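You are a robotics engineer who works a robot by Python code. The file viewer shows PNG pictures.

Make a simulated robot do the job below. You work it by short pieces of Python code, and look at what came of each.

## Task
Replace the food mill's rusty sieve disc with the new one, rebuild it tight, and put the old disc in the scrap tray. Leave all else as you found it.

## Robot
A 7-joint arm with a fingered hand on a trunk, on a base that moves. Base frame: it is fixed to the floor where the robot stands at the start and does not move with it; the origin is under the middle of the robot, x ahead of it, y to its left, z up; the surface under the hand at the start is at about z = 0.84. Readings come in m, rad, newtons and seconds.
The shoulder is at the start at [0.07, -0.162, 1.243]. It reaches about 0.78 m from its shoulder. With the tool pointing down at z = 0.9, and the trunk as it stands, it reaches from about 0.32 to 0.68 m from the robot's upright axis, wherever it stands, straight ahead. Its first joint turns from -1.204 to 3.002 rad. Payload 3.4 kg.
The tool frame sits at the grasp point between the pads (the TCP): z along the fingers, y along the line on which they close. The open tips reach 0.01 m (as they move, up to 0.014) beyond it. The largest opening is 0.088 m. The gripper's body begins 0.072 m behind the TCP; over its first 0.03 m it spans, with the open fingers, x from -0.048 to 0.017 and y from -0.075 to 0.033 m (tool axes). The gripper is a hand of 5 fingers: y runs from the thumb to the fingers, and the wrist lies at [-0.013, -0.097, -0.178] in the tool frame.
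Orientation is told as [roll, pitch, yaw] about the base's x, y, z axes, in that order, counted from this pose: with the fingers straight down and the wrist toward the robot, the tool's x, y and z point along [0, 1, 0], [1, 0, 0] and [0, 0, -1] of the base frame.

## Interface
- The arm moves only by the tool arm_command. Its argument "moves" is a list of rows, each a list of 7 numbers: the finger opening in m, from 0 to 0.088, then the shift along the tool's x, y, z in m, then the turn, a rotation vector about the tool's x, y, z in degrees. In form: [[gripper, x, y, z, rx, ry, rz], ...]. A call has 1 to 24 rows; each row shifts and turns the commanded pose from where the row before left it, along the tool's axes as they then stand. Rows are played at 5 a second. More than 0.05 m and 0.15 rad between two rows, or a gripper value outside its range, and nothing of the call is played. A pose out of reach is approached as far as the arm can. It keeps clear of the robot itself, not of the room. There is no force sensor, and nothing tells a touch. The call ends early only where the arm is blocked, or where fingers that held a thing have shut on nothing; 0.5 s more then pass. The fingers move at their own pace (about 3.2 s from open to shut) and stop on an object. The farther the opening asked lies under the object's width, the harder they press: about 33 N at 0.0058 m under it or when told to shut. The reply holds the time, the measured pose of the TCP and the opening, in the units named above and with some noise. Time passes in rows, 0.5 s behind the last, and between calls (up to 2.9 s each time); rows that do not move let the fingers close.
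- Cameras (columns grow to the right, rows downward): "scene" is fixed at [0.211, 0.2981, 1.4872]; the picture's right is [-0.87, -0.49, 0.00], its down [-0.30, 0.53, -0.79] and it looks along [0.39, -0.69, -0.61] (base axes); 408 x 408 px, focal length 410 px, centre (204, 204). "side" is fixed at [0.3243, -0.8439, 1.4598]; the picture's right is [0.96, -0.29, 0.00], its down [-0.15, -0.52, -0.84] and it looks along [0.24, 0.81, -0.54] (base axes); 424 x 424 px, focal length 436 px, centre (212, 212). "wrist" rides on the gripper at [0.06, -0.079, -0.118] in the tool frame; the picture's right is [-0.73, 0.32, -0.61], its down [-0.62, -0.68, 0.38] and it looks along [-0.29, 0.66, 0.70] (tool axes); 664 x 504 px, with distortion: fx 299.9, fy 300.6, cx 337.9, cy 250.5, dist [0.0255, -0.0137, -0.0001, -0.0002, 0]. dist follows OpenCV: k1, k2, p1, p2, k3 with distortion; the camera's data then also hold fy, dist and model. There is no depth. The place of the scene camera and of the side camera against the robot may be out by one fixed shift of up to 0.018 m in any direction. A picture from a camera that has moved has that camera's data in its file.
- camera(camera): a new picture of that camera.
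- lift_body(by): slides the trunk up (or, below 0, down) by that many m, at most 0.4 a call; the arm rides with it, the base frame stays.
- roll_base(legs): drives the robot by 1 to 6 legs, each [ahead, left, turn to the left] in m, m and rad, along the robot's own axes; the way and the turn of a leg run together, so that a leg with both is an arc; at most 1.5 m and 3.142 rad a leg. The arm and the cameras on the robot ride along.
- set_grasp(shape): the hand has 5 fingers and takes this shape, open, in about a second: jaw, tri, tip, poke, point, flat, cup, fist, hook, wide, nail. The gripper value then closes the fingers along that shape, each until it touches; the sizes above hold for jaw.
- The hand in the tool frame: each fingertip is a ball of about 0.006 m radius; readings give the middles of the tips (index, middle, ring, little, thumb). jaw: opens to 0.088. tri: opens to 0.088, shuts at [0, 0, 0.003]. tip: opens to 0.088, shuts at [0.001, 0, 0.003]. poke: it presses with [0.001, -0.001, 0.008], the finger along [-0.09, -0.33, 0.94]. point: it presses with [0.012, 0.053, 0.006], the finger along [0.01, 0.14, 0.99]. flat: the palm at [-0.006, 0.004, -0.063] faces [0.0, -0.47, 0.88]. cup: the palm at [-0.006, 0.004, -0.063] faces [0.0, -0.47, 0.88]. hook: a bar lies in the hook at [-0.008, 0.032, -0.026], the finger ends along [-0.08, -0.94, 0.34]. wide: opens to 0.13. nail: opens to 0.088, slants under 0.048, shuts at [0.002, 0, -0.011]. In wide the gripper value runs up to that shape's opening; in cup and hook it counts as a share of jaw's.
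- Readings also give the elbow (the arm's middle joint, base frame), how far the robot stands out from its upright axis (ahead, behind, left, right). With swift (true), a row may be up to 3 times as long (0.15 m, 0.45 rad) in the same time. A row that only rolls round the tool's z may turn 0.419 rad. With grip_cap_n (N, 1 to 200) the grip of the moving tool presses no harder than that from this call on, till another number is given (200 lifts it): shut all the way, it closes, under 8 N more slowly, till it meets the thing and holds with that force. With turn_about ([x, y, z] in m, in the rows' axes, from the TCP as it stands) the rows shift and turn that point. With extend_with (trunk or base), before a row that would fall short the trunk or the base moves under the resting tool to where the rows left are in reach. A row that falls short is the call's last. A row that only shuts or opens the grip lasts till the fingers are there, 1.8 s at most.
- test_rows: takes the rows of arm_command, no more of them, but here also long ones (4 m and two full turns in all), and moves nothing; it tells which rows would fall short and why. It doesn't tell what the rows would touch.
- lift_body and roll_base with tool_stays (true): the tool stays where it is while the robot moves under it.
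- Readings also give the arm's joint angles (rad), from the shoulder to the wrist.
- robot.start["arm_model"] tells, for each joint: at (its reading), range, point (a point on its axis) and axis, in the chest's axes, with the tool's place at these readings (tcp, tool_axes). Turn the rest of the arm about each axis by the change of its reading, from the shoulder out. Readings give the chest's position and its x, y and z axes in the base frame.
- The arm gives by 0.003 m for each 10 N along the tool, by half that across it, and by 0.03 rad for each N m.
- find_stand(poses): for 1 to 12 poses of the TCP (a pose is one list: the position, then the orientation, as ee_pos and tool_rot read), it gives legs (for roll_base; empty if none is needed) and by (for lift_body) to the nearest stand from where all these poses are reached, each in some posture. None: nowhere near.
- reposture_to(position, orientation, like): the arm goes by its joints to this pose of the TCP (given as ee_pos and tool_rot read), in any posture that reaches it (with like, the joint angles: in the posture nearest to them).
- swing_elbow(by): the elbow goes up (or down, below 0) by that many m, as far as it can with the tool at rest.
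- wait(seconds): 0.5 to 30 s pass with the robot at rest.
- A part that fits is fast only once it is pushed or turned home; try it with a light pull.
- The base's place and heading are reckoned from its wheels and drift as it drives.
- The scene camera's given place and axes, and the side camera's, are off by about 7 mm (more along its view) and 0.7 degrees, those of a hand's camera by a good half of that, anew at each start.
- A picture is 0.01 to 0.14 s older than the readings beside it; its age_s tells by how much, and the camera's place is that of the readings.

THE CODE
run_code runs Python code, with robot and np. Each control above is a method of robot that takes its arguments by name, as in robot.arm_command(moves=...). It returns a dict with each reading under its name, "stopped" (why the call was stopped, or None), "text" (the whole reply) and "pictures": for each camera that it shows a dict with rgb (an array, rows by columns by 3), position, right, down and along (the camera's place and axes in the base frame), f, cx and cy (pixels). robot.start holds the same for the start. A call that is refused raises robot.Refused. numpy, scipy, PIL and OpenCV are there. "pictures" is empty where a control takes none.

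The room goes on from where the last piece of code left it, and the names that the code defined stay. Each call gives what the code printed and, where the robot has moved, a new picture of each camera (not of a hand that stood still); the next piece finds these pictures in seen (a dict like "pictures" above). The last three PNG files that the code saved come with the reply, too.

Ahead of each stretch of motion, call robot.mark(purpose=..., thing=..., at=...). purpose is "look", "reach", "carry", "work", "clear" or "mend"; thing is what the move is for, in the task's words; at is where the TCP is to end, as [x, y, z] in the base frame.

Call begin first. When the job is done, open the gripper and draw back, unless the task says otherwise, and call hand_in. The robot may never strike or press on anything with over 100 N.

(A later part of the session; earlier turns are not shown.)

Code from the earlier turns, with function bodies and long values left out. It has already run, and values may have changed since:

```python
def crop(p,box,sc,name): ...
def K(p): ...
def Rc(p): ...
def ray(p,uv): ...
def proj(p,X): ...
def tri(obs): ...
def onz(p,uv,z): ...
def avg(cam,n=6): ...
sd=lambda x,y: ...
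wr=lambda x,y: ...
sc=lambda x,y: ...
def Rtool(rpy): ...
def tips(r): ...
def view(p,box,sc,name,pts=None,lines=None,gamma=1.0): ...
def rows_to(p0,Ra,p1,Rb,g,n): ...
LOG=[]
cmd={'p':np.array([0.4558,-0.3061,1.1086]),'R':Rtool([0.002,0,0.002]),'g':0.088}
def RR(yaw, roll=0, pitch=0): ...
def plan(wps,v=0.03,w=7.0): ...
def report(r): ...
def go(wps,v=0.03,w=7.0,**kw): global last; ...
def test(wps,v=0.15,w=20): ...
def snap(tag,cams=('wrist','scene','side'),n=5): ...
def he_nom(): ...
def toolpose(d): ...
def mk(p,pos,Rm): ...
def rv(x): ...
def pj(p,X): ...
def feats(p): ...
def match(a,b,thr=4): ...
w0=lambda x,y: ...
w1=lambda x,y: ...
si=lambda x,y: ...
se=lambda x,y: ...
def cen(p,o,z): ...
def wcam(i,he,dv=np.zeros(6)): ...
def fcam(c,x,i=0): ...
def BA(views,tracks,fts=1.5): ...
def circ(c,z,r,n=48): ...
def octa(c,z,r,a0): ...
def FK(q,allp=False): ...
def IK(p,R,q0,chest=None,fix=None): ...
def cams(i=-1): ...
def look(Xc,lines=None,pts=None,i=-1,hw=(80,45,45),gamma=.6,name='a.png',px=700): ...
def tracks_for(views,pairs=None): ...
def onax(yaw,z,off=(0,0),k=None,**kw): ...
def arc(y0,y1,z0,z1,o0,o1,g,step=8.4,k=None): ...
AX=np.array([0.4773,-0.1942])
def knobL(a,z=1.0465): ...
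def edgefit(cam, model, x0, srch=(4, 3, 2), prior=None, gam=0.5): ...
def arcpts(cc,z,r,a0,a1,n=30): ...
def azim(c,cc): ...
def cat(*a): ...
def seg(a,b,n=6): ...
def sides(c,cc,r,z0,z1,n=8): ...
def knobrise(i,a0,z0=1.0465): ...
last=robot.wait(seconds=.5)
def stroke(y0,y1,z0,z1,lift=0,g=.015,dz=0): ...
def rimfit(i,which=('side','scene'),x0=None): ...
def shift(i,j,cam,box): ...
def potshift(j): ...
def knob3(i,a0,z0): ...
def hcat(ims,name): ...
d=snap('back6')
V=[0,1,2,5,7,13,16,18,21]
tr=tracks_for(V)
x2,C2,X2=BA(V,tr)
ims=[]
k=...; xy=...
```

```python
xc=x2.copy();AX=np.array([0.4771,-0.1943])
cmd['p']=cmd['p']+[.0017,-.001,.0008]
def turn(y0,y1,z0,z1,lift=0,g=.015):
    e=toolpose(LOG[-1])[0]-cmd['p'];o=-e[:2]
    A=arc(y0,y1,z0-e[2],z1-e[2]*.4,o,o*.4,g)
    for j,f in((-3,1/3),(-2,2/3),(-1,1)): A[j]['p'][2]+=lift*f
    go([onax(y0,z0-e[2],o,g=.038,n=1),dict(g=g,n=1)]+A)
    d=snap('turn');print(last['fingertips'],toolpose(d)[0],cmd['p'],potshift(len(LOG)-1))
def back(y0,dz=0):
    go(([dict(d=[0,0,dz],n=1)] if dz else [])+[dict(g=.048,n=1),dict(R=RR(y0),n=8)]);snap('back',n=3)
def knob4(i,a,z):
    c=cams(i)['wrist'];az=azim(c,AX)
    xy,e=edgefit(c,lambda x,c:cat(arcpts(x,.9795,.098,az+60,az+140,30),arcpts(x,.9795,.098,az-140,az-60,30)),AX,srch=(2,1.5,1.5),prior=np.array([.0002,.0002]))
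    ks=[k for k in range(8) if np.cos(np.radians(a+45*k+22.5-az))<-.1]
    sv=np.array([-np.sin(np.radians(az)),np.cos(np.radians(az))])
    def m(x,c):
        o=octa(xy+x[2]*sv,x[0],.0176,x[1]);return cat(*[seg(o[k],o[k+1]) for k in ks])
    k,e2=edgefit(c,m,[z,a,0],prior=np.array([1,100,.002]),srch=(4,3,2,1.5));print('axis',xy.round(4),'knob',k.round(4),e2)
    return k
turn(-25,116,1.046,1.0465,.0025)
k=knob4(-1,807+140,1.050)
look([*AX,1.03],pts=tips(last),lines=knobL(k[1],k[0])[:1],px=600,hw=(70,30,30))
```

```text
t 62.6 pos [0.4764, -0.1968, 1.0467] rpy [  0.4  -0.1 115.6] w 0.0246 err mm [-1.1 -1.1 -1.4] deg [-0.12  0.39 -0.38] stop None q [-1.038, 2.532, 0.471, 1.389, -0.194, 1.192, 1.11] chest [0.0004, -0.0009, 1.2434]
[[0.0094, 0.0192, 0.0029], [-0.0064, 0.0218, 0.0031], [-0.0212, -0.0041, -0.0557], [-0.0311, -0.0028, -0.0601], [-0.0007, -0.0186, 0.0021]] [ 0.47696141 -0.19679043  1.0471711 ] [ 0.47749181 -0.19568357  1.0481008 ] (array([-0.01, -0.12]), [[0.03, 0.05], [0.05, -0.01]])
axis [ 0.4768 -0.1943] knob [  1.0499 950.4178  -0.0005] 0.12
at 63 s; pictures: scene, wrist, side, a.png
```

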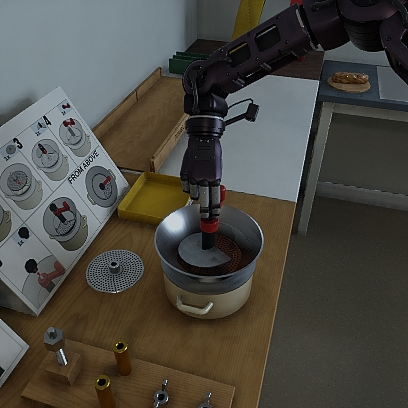

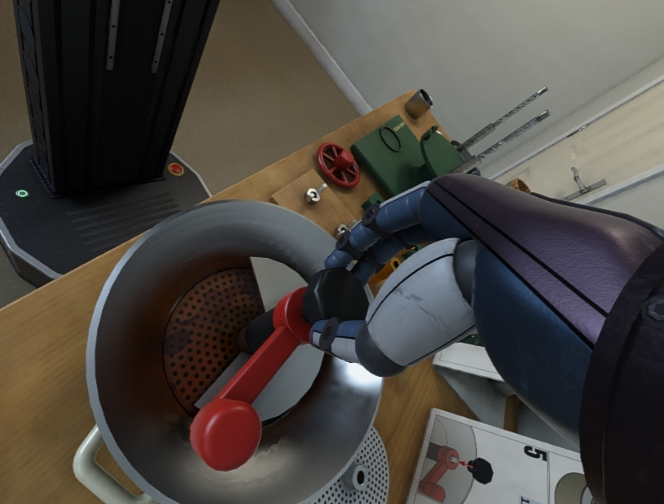

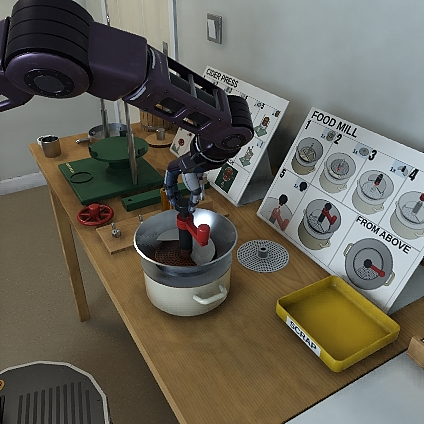

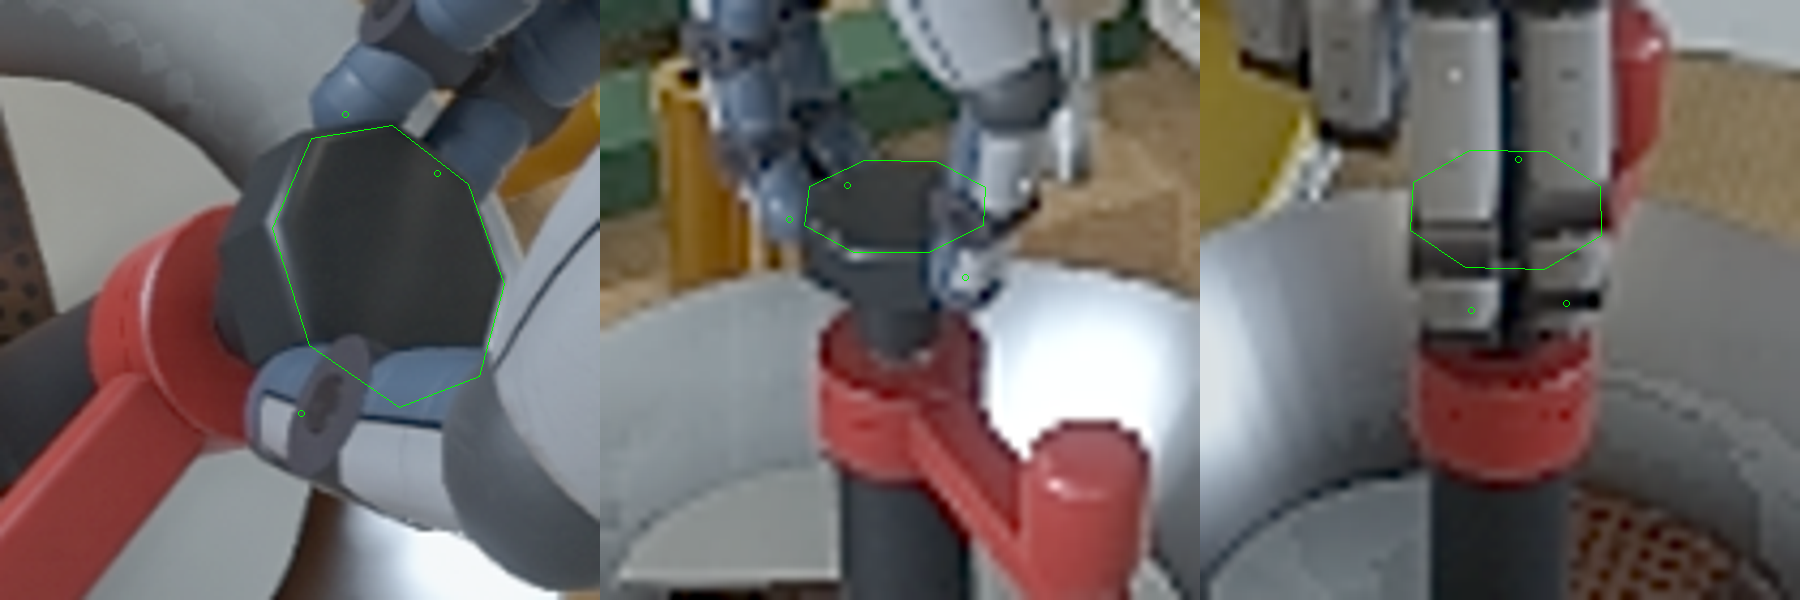

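```python
back(-18,dz=-.001)
k=knob4(-1,950,1.050)
turn(-18,121,1.0465,1.0472,.003)
k=knob4(-1,k[1]+139,1.0506)
look([*AX,1.03],pts=tips(last),lines=knobL(k[1],k[0])[:1],px=600,hw=(70,30,30))
```

```text
t 65.8 pos [0.478, -0.1961, 1.0461] rpy [  0.    0.1 -18.4] w 0.0487 err mm [ 0.5 -0.4 -1. ] deg [ 0.02  0.05 -0.45] stop None q [-0.826, 2.464, 0.513, 2.201, 0.976, -0.949, 1.983] chest [0.0009, -0.0005, 1.2428]
axis [ 0.4767 -0.1937] knob [  1.0496 951.703   -0.0002] 0.08
t 70.8 pos [0.4763, -0.1976, 1.0487] rpy [  0.5  -0.2 121.2] w 0.0231 err mm [-1.2 -1.6 -1.5] deg [-0.04  0.51  0.18] stop None q [-1.059, 2.553, 0.487, 1.353, -0.213, 1.255, 1.049] chest [-0.0006, -0.0013, 1.2436]
[[0.0075, 0.0193, 0.0031], [-0.0096, 0.02, 0.0029], [-0.0205, -0.0022, -0.0552], [-0.0313, -0.005, -0.0598], [-0.0039, -0.0179, 0.0024]] [ 0.4760648  -0.19723609  1.04830815] [ 0.47750893 -0.19601436  1.05017901] (array([-0.01, -0.15]), [[0.04, 0.06], [0.06, -0.02]])
axis [ 0.4778 -0.1925] knob [   1.0486 1096.4061   -0.0023] 0.15
at 71 s; pictures: scene, wrist, side, a.png
```

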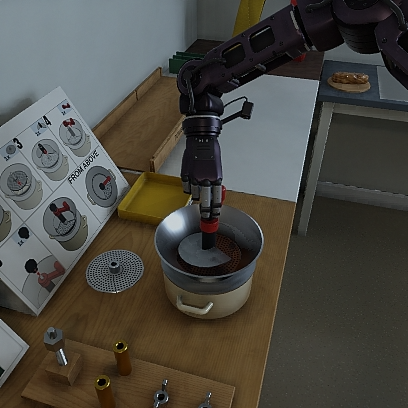

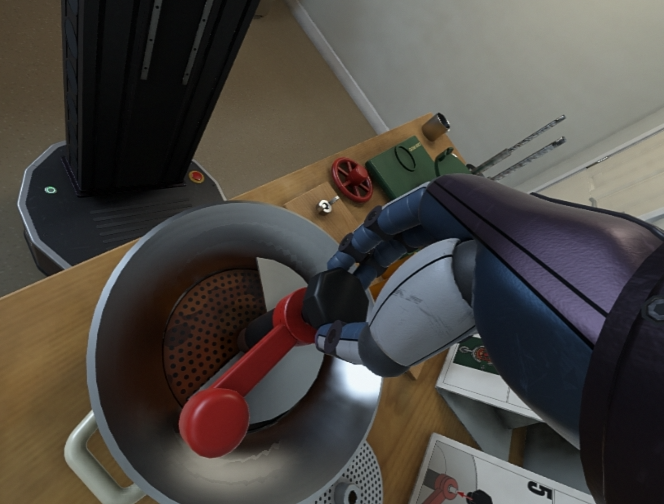

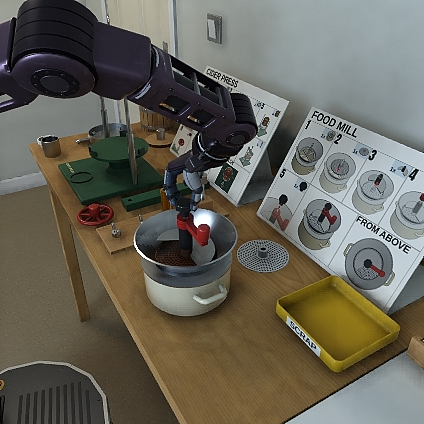

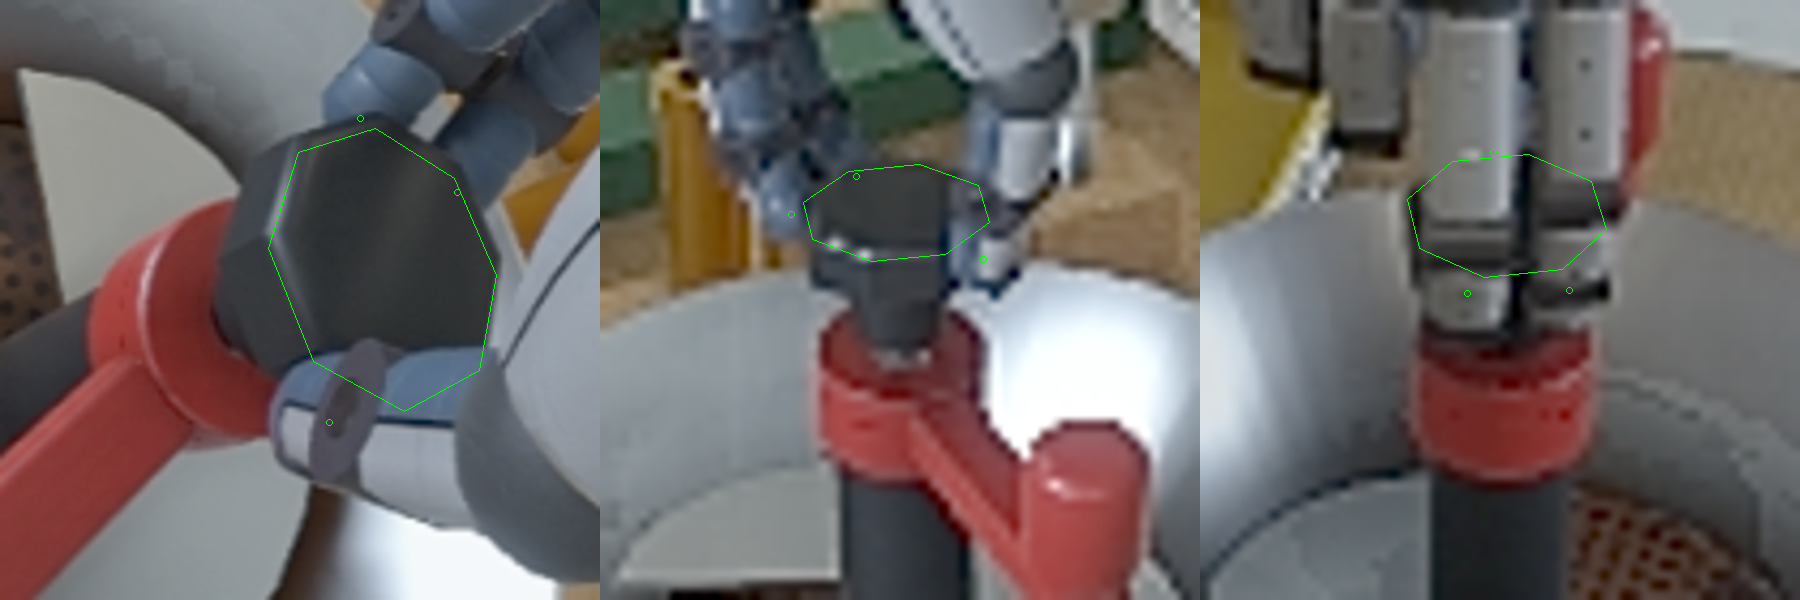

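```python
robot.mark(purpose='carry',thing="food mill's black knob (lift off the post)",at=[*AX,1.08])
go([dict(d=[0,0,.003],n=3)])
d=snap('pull5');print(last['fingertips'],toolpose(d)[0],cmd['p'],potshift(len(LOG)-1))
k=knob4(-1,1096,1.052)
hcat([view(cams(i)['side'],(168,195,204,240),12,None,gamma=.6) for i in(-4,-2,-1)]+[view(cams()['wrist'],(240,225,410,385),3.4,None,tips(last),lines=[octa(AX,1.0504,.0176,k[1])],gamma=.5)],'b.png')
```

```text
t 71.4 pos [0.4759, -0.1979, 1.0491] rpy [  0.6  -0.3 121.1] w 0.0231 err mm [-1.6 -1.9 -4.1] deg [-0.08  0.69  0.12] stop None q [-1.059, 2.555, 0.487, 1.351, -0.213, 1.26, 1.049] chest [-0.0003, -0.0014, 1.2436]
[[0.0054, 0.0203, 0.0031], [-0.008, 0.0219, 0.0033], [-0.0205, -0.0022, -0.0552], [-0.0313, -0.005, -0.0598], [-0.0049, -0.0184, 0.0013]] [ 0.47575467 -0.19774841  1.04939364] [ 0.47750893 -0.19601436  1.05317901] (array([ 0.02, -0.1 ]), [[0.05, 0.03], [0.04, -0.0]])
axis [ 0.4762 -0.1934] knob [   1.0501 1100.2926   -0.0004] 0.07
at 71 s; pictures: scene, wrist, side, b.png
```

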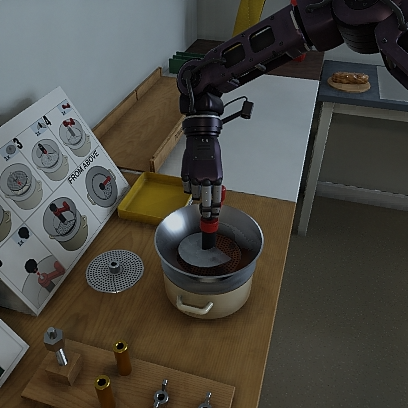

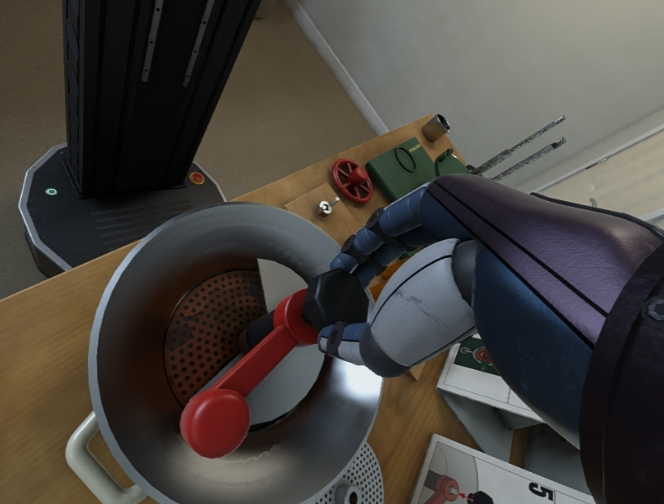

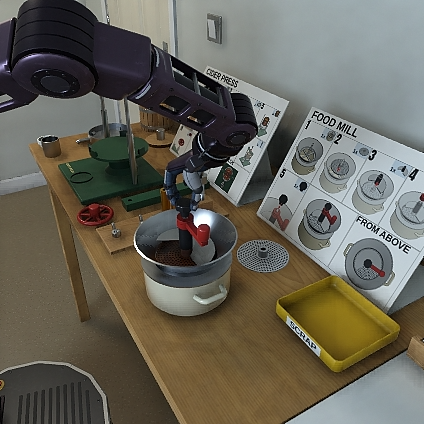

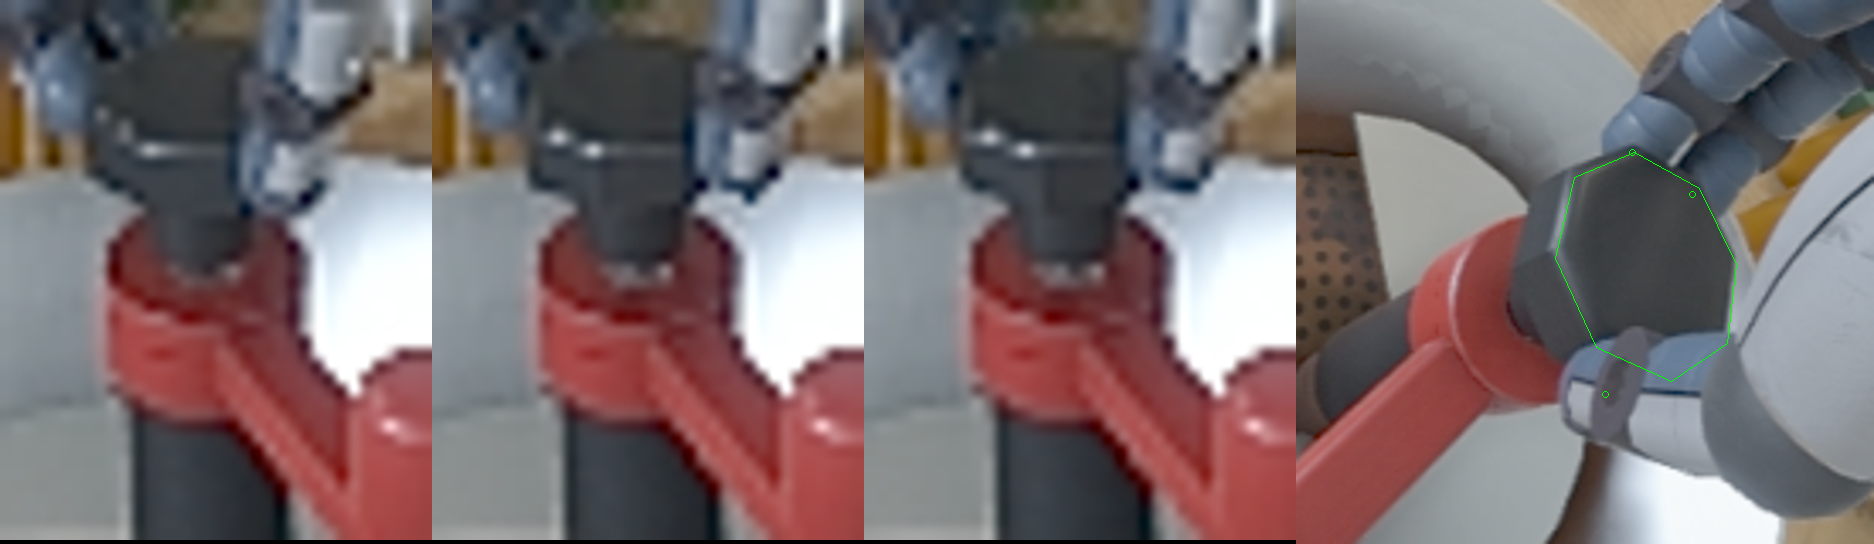

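```python
robot.mark(purpose='work',thing="food mill's black knob (unscrew)",at=[*AX,1.048])
back(-47,dz=-.005)
k=knob4(-1,1100,1.0503)
look([*AX,1.03],pts=tips(last),lines=knobL(k[1],1.0504)[:1],px=600,hw=(70,30,30))
hcat([view(cams(i)['side'],(168,195,204,240),12,None,gamma=.6) for i in(13,21,23,-1)],'b.png')
hcat([view(cams(i)['scene'],(192,195,228,240),12,None,gamma=.5) for i in(13,21,23,-1)],'c.png')
```

```text
t 74.8 pos [0.4773, -0.1951, 1.0482] rpy [  0.1   0.2 -47.3] w 0.0486 err mm [-0.2  0.9  0. ] deg [ 0.21  0.11 -0.33] stop None q [-0.939, 2.559, 0.674, 2.107, 1.234, -1.274, 2.309] chest [0.0011, -0.0018, 1.2425]
axis [ 0.4768 -0.1944] knob [   1.0502 1100.0429    0.0001] 0.21
at 75 s; pictures: scene, wrist, side, a.png, b.png, c.png
```

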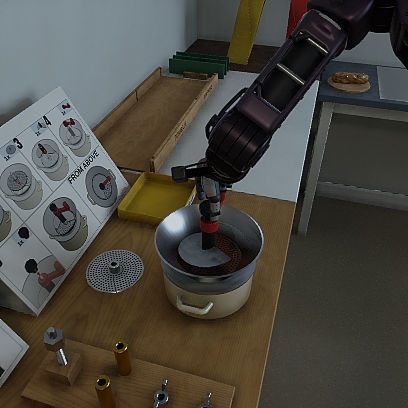

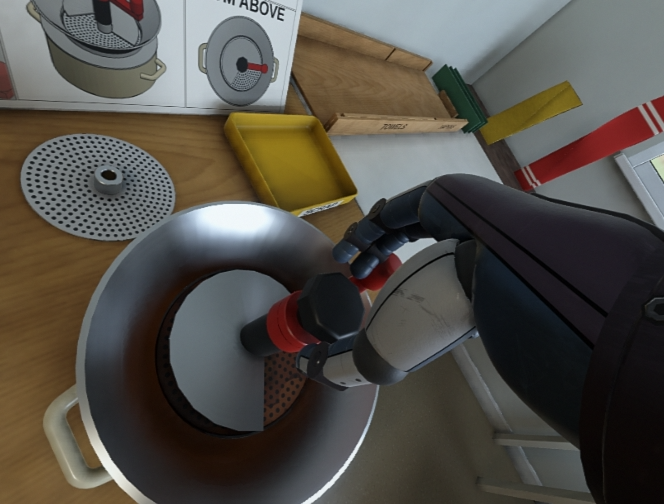

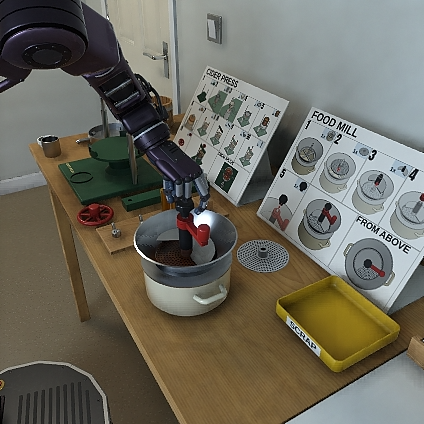

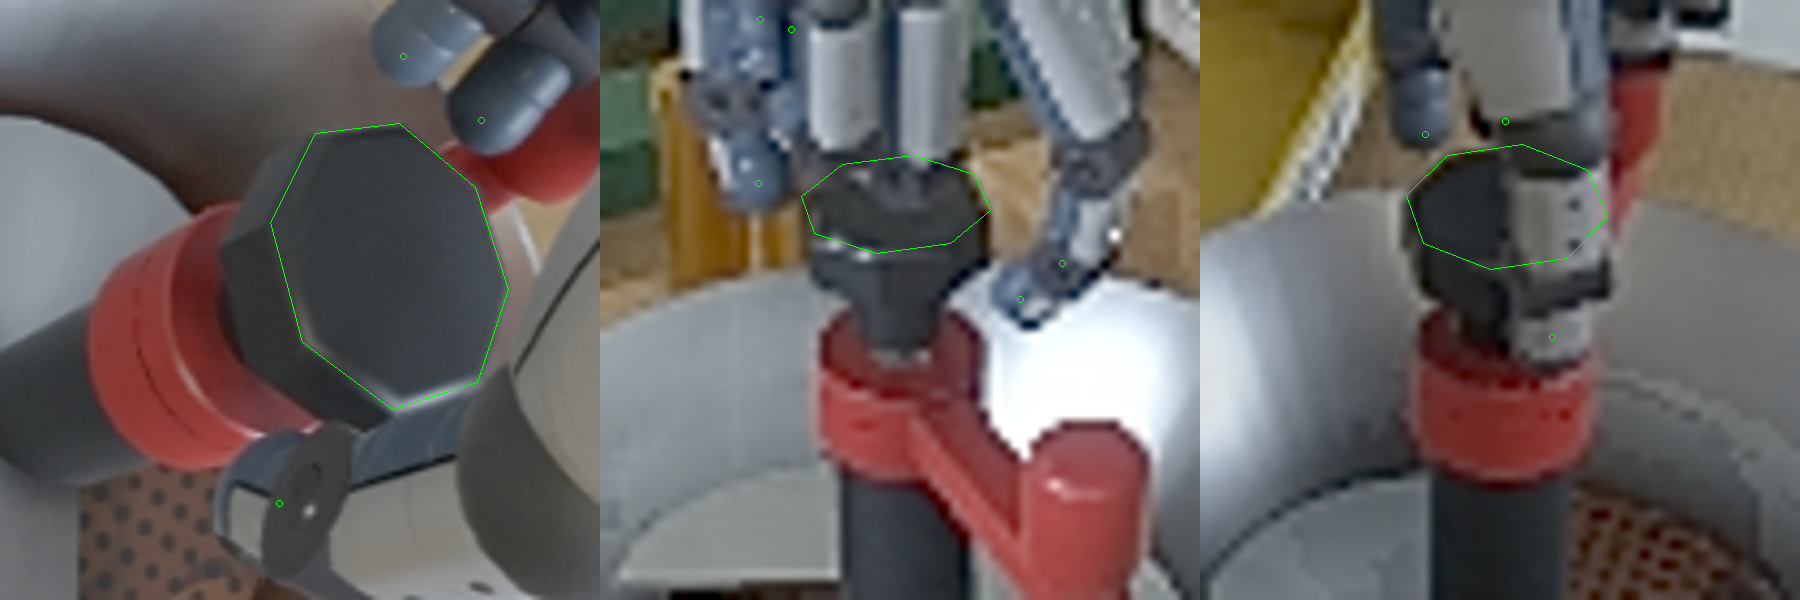

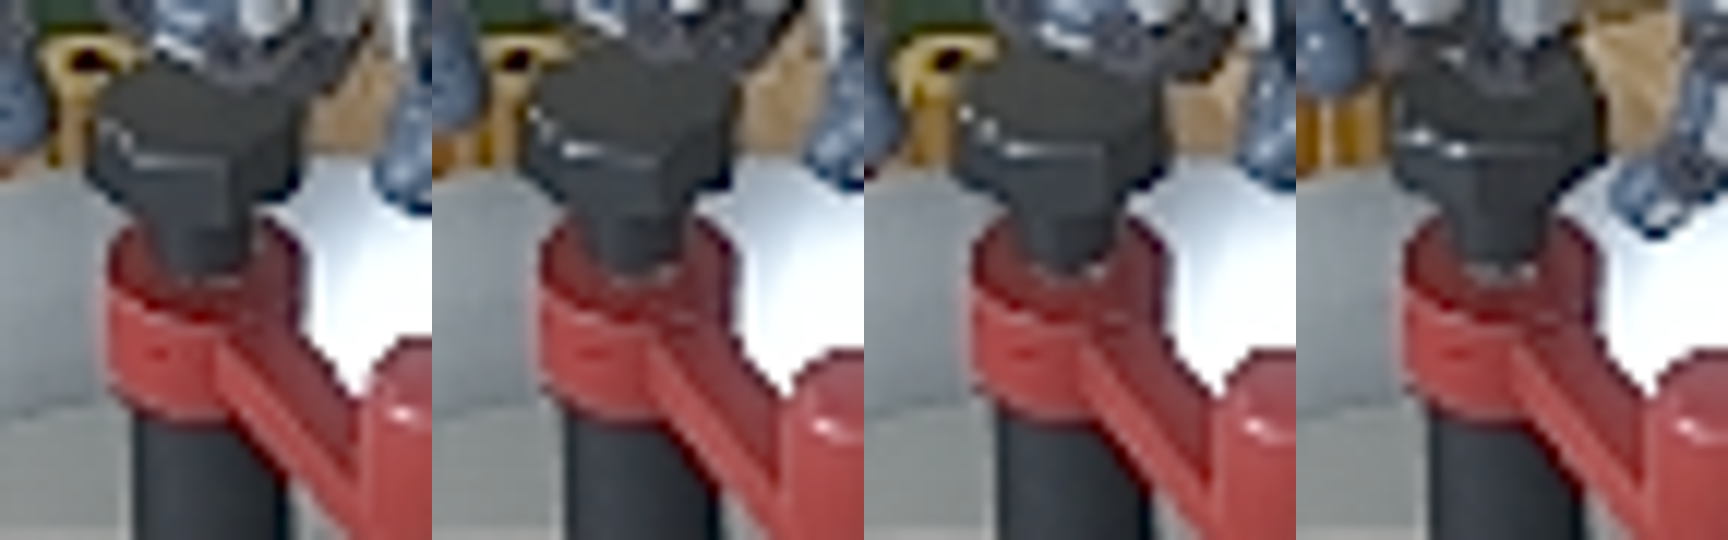

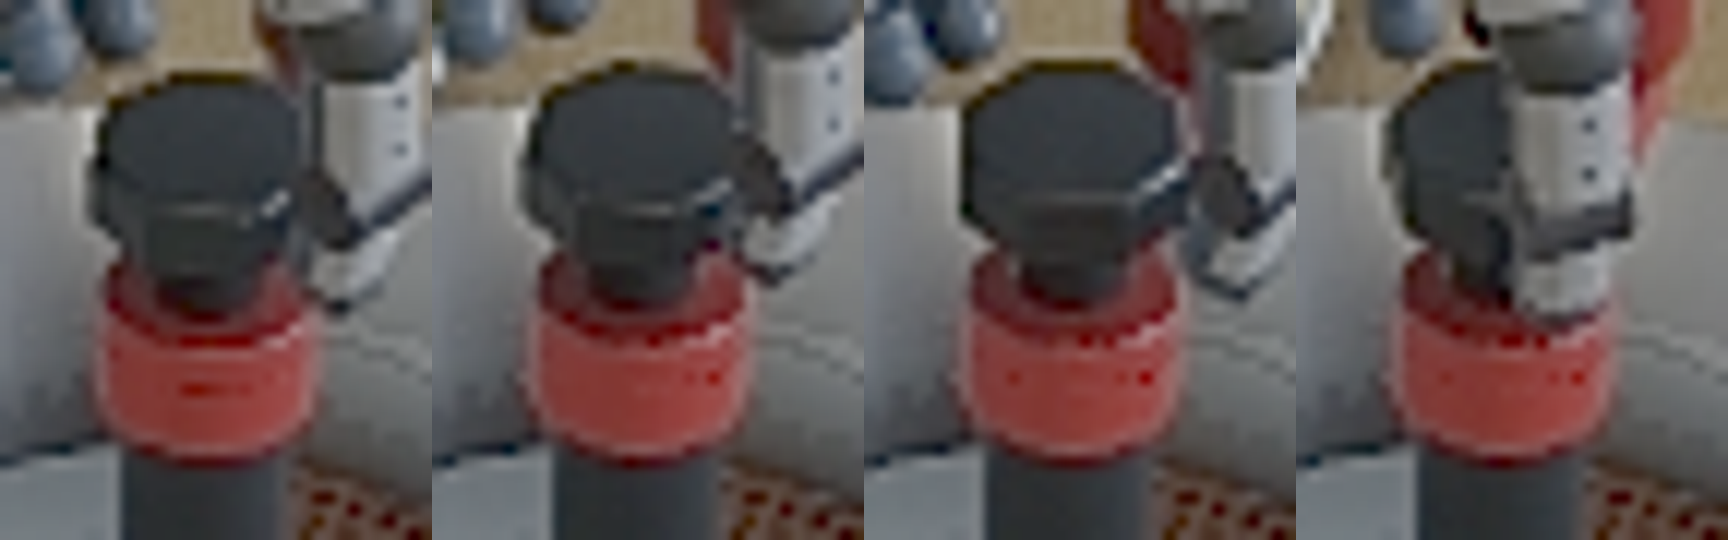

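```python
kc=np.array([-0.0010,0.0024,0])
turn(-47,121,1.047,1.0478,.003)
k=knob4(-1,k[1]+168,1.0515)
look([*AX,1.03],pts=tips(last),lines=knobL(k[1],1.051)[:1],px=600,hw=(70,30,30))
```

```text
t 80.3 pos [0.475, -0.1985, 1.0483] rpy [  0.3  -0.6 121. ] w 0.02 err mm [-2.5 -1.5 -2.4] deg [ 0.39  0.57 -0.05] stop None q [-1.178, 2.423, 0.784, 1.347, 2.679, -1.325, -1.916] chest [0.0001, -0.0015, 1.2431]
[[0.0105, 0.0171, 0.0031], [-0.0083, 0.0231, 0.0039], [-0.0207, -0.0029, -0.0554], [-0.0311, -0.0057, -0.0594], [-0.0035, -0.018, 0.0024]] [ 0.475297   -0.199012    1.04865574] [ 0.47745764 -0.19699768  1.05066895] (array([-0.01, -0.12]), [[0.02, 0.03], [0.04, -0.03]])
axis [ 0.4758 -0.1943] knob [   1.0511 1271.3557   -0.0001] 0.17
at 80 s; pictures: scene, wrist, side, a.png
```

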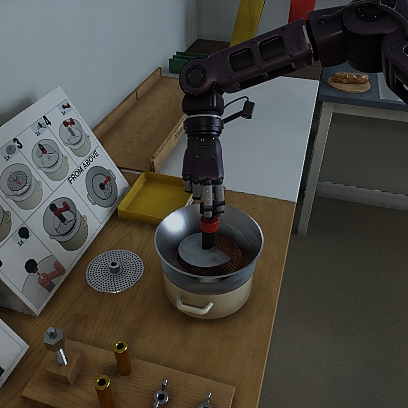

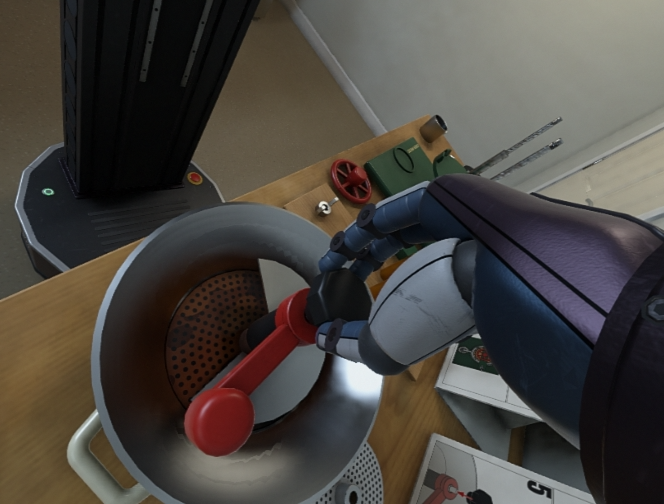

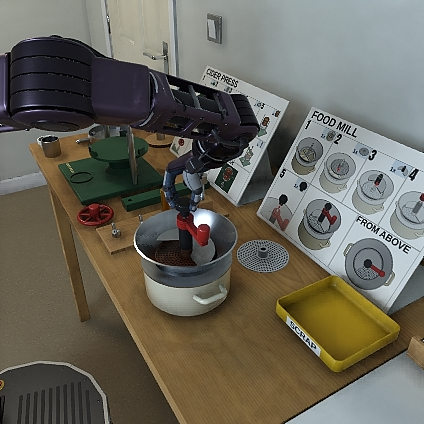

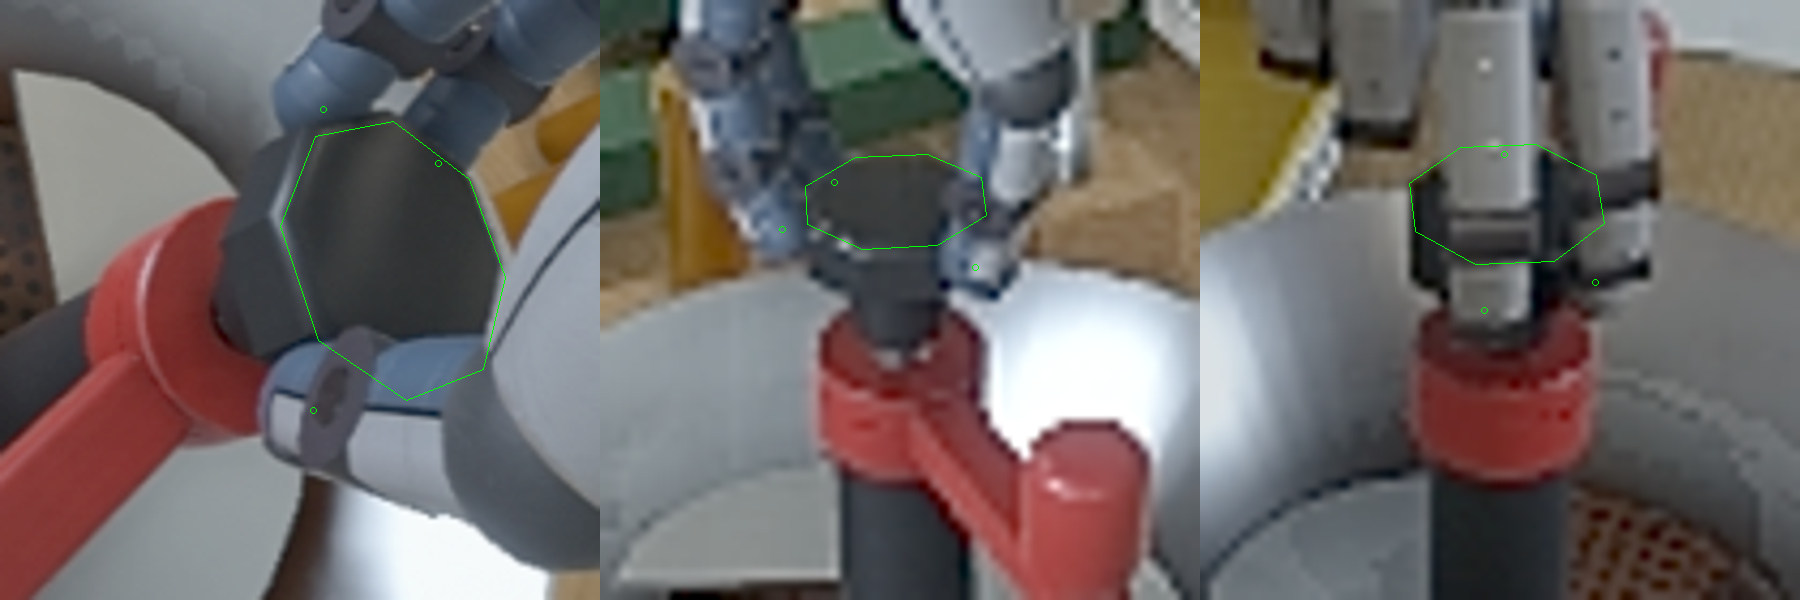

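```python
for y,n in((-56,8),(-56,12),(-56,22),(-11,8),(-11,16)):
    print(y,n,end=' ');test([dict(R=RR(y),n=n,g=.048)])
```

```text
-56 8 would fall short: row 5, 6, 7, 8 (row 5: joint 2 at its end (1 is at the shoulder); short by 0.0 m and 0.384 rad; another posture of the arm reaches the last pose; with extend_with the robot looks for a place from which the rows are in reach)
-56 12 would fall short: row 7, 8, 9, 10, 11, 12 (row 7: joint 2 at its end (1 is at the shoulder); short by 0.0 m and 0.244 rad; another posture of the arm reaches the last pose; with extend_with the robot looks for a place from which the rows are in reach)
-56 22 would fall short: row 12, 13, 14, 15, 16, 17, 18, 19, 20, 21, 22 (row 12: joint 2, 5 at its end (1 is at the shoulder); short by 0.002 m and 0.105 rad; another posture of the arm reaches the last pose; with extend_with the robot looks for a place from which the rows are in reach)
-11 8 would fall short: row 6, 7, 8 (row 6: joint 2, 5 at its end (1 is at the shoulder); short by 0.002 m and 0.14 rad; another posture of the arm reaches the last pose; with extend_with the robot looks for a place from which the rows are in reach)
-11 16 would fall short: row 12, 13, 14, 15, 16 (row 12: joint 2, 5 at its end (1 is at the shoulder); short by 0.002 m and 0.14 rad; another posture of the arm reaches the last pose; with extend_with the robot looks for a place from which the rows are in reach)
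at 80 s; pictures: scene, wrist, side
```

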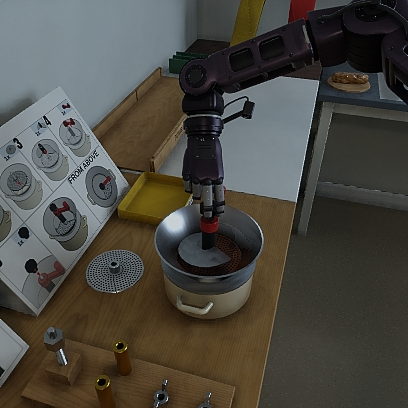

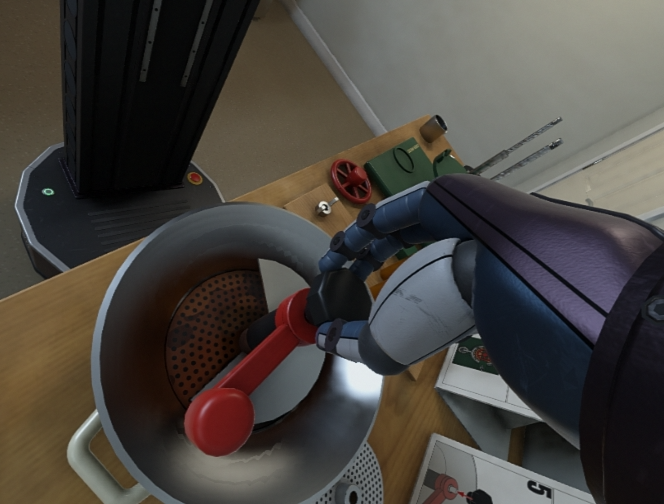

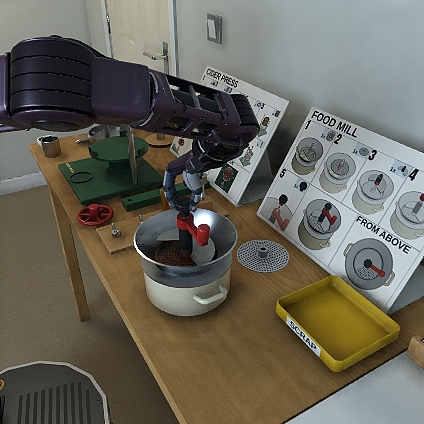

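```python
for dz in(.02,.035,.05,.07):
    print(dz,end=' ');test([dict(d=[0,0,dz],n=1,g=.048),dict(R=RR(-56),n=8),dict(R=RR(121),n=8),dict(R=RR(-20),n=7)])
```

```text
0.02 would fall short: row 6 (row 6: joint 2 at its end (1 is at the shoulder); short by 0.0 m and 0.367 rad; another posture of the arm reaches the last pose; with extend_with the robot looks for a place from which the rows are in reach)
0.035 every row is in reach
0.05 every row is in reach
0.07 every row is in reach
at 80 s; pictures: scene, wrist, side
```

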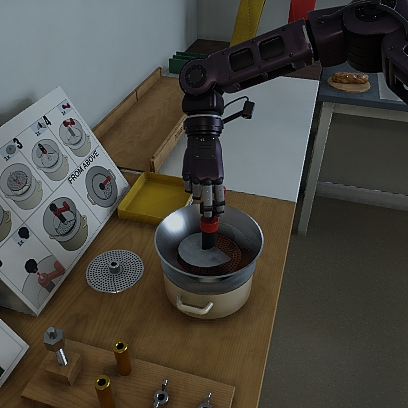

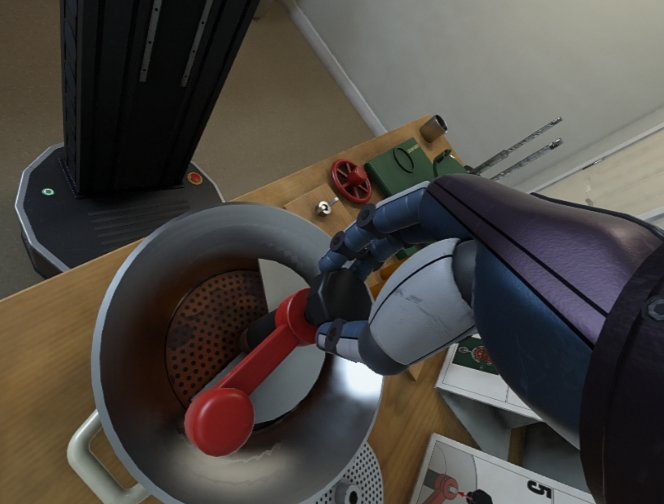

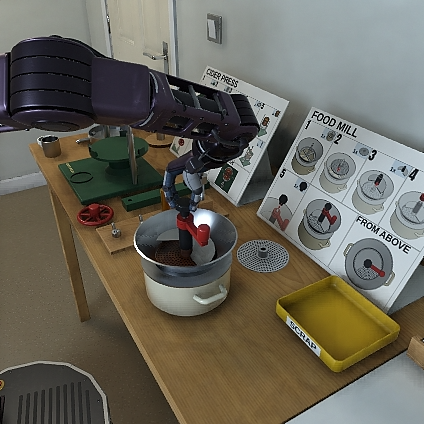

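```python
go([dict(d=[.001,.0025,-.002],g=.03,n=1),dict(g=.05,n=1)])
last=robot.lift_body(by=-.05,tool_stays=True);report(last)
test([dict(R=RR(-56),n=10),dict(R=RR(121),n=14)])
```

```text
t 82.3 pos [0.4786, -0.1953, 1.0487] rpy [  0.3   0.  121. ] w 0.0511 err mm [ 0.1 -0.8  0. ] deg [-0.15  0.25 -0.05] stop None q [-1.154, 2.445, 0.742, 1.354, 2.707, -1.3, -1.93] chest [-0.0001, -0.0023, 1.2426]
t 83.7 pos [0.4789, -0.1951, 1.049] rpy [  0.2   0.  121. ] w 0.0511 err mm [ 0.4 -0.6  0.3] deg [-0.09  0.15 -0.05] stop None q [-1.059, 2.442, 0.759, 1.347, 2.724, -1.391, -1.876] chest [-0.0001, -0.0025, 1.1942]
every row is in reach
at 84 s; pictures: scene, wrist, side
```

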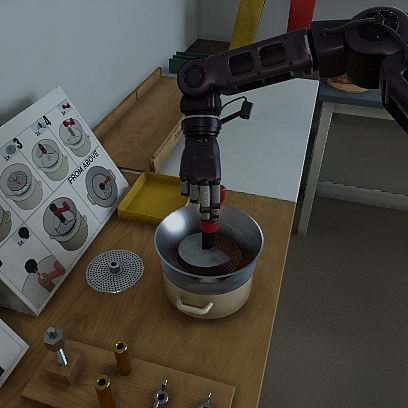

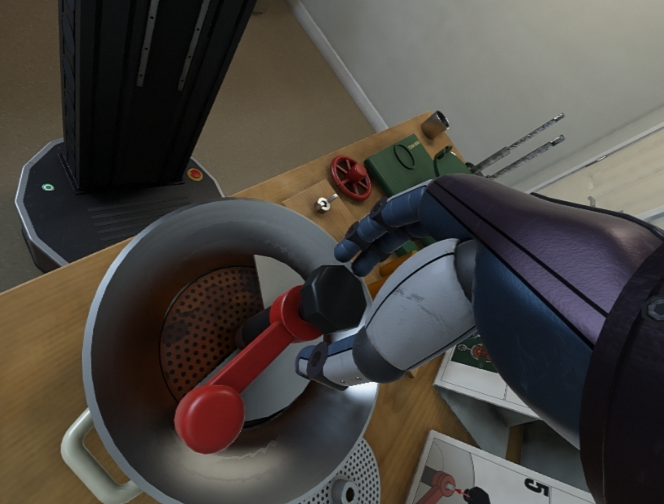

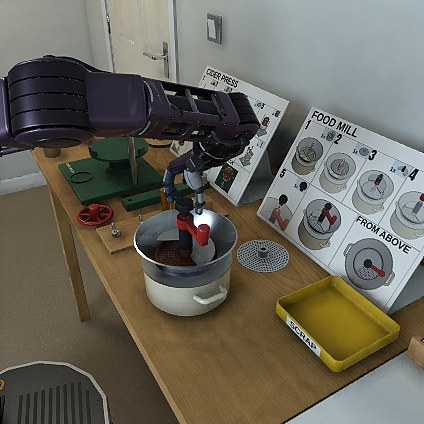

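```python
kc=np.array([-0.0003,0.0015,0])
def turn(y0,y1,z0,z1,lift=0,g=.015,cap=14):
    e=toolpose(LOG[-1])[0]-cmd['p'];o=-e[:2]
    A=arc(y0,y1,z0-e[2],z1-e[2]*.4,o,o*.4,g)
    for j,f in((-3,1/3),(-2,2/3),(-1,1)): A[j]['p'][2]+=lift*f
    go([onax(y0,z0-e[2],o,g=.038,n=1),dict(g=g,n=1)]+A,grip_cap_n=cap)
    d=snap('turn');print(last['fingertips'],toolpose(d)[0],cmd['p'],potshift(len(LOG)-1))
go([dict(R=RR(-55),n=10,g=.047)]);snap('back',n=3)
k=knob4(-1,1271,1.051)
turn(-55,118,1.0478,1.0485,.003)
k=knob4(-1,k[1]+173,1.052)
look([*AX,1.03],pts=tips(last),lines=knobL(k[1],1.0516)[:1],px=600,hw=(70,30,30))
```

```text
t 86.8 pos [0.4771, -0.1967, 1.0477] rpy [ -0.1   0.2 -55.5] w 0.0472 err mm [-1.4 -2.2 -1. ] deg [ 0.11  0.15 -0.52] stop None q [-0.853, 2.562, 0.756, 2.056, 1.426, -1.4, 2.286] chest [0.0016, -0.0019, 1.1935]
axis [ 0.4768 -0.1937] knob [   1.0508 1262.8845   -0.0002] 0.15
t 92.6 pos [0.4766, -0.1959, 1.0502] rpy [  0.1  -0.1 117.8] w 0.0279 err mm [-1.4 -0.5 -1.7] deg [ 0.07  0.1  -0.2 ] stop None q [-1.096, 2.379, 0.871, 1.379, 2.642, -1.386, -1.77] chest [0.0014, -0.0025, 1.1939]
[[0.0077, 0.0211, 0.0029], [-0.007, 0.0215, 0.0029], [-0.0207, -0.0043, -0.054], [-0.0321, -0.0041, -0.0586], [-0.0006, -0.019, 0.0014]] [ 0.47677422 -0.19620183  1.05013122] [ 0.47803958 -0.19538328  1.05194843] (array([-0.02, -0.13]), [[0.04, 0.05], [0.06, -0.0]])
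axis [ 0.4763 -0.1938] knob [   1.0517 1437.2487   -0.0002] 0.1
at 93 s; pictures: scene, wrist, side, a.png
```

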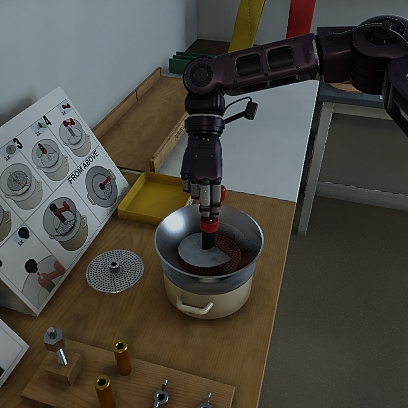

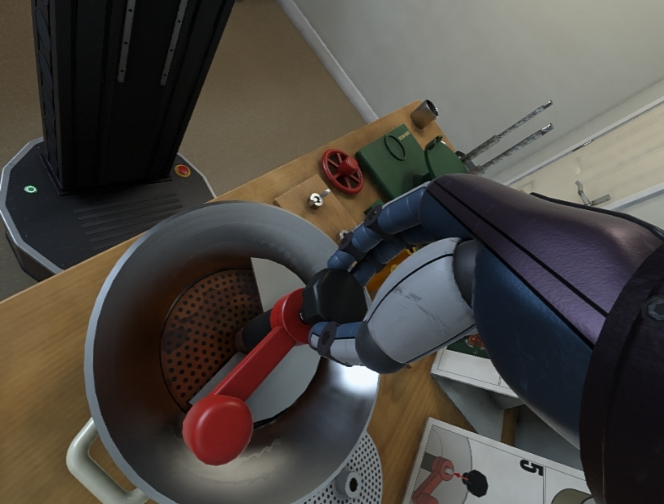

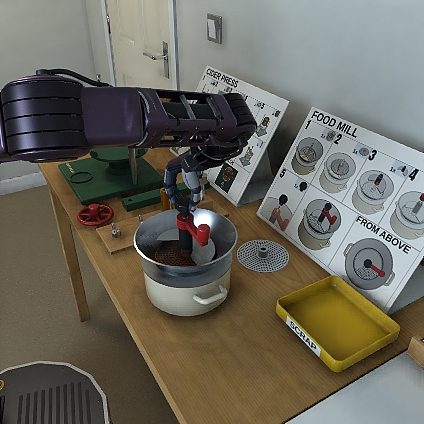

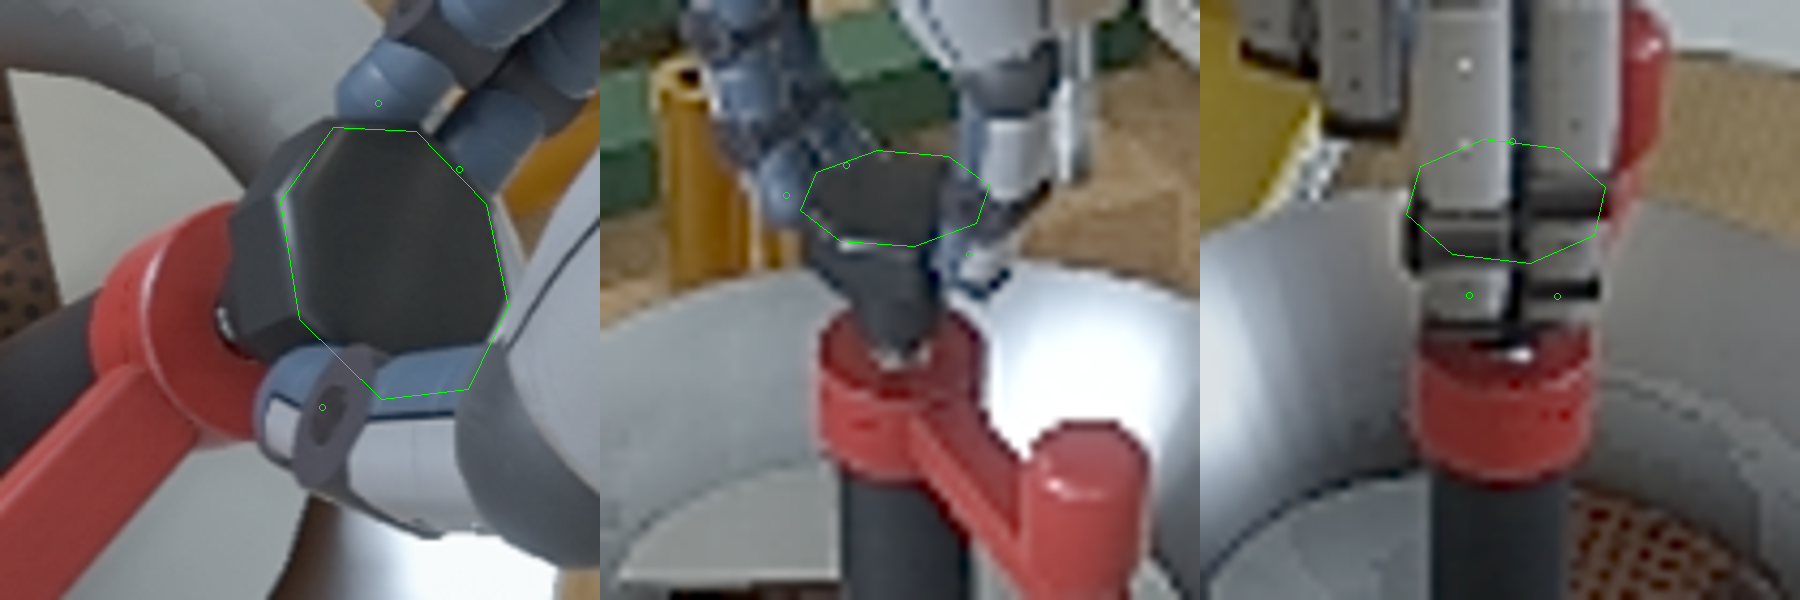

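```python
line=lambda a:1.0466+(a-13)/360*.00125
def nextstart(a,lo=-55):
    f=(a+22.5)%45
    y=f-90
    return max(y,lo) if y>lo-9 else y+45
for it in range(2):
    y0=nextstart(k[1]);zl=line(k[1])
    go([dict(d=[0,0,-.002],g=.03,n=1),dict(g=.046,n=1),dict(R=RR(y0),n=10)]);snap('back',n=3)
    if last['stopped']: break
    k=knob4(-1,k[1],zl);print('line',zl)
    turn(y0,119,zl-.003,zl-.0024,.003)
    k=knob4(-1,k[1]+119-y0,zl+.0015);print('line',line(k[1]))
    if last['stopped'] or abs(k[0]-line(k[1]))>.0009: break
look([*AX,1.03],pts=tips(last),lines=knobL(k[1],line(k[1]))[:1],px=600,hw=(70,30,30))
```

```text
t 96.4 pos [0.4778, -0.1966, 1.0473] rpy [  0.1   0.  -25.4] w 0.0457 err mm [-0.2 -1.2 -2.6] deg [ 0.1  -0.05 -0.19] stop None q [-0.754, 2.421, 0.646, 2.183, 1.194, -1.108, 1.892] chest [0.0011, -0.0024, 1.1944]
axis [ 0.4761 -0.1927] knob [   1.0516 1437.2006    0.0003] 0.17
line 1.05154530811472
t 101.3 pos [0.4763, -0.1962, 1.0522] rpy [  0.2  -0.2 118.8] w 0.0286 err mm [-1.5 -1.1 -0.7] deg [ 0.04  0.28 -0.23] stop None q [-1.101, 2.381, 0.888, 1.368, 2.635, -1.412, -1.77] chest [0.0018, -0.0024, 1.1934]
[[0.0067, 0.0208, 0.0025], [-0.0069, 0.0203, 0.0026], [-0.021, -0.0045, -0.0552], [-0.0314, -0.0041, -0.0587], [-0.0006, -0.0193, 0.0017]] [ 0.47682528 -0.19677018  1.05277179] [ 0.47783167 -0.19510838  1.05286701] (array([ 0.03, -0.14]), [[0.05, 0.04], [0.04, -0.03]])
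axis [ 0.4767 -0.1945] knob [   1.0541 1584.6577   -0.0009] 0.18
line 1.0520571446200466
at 101 s; pictures: scene, wrist, side, a.png
```

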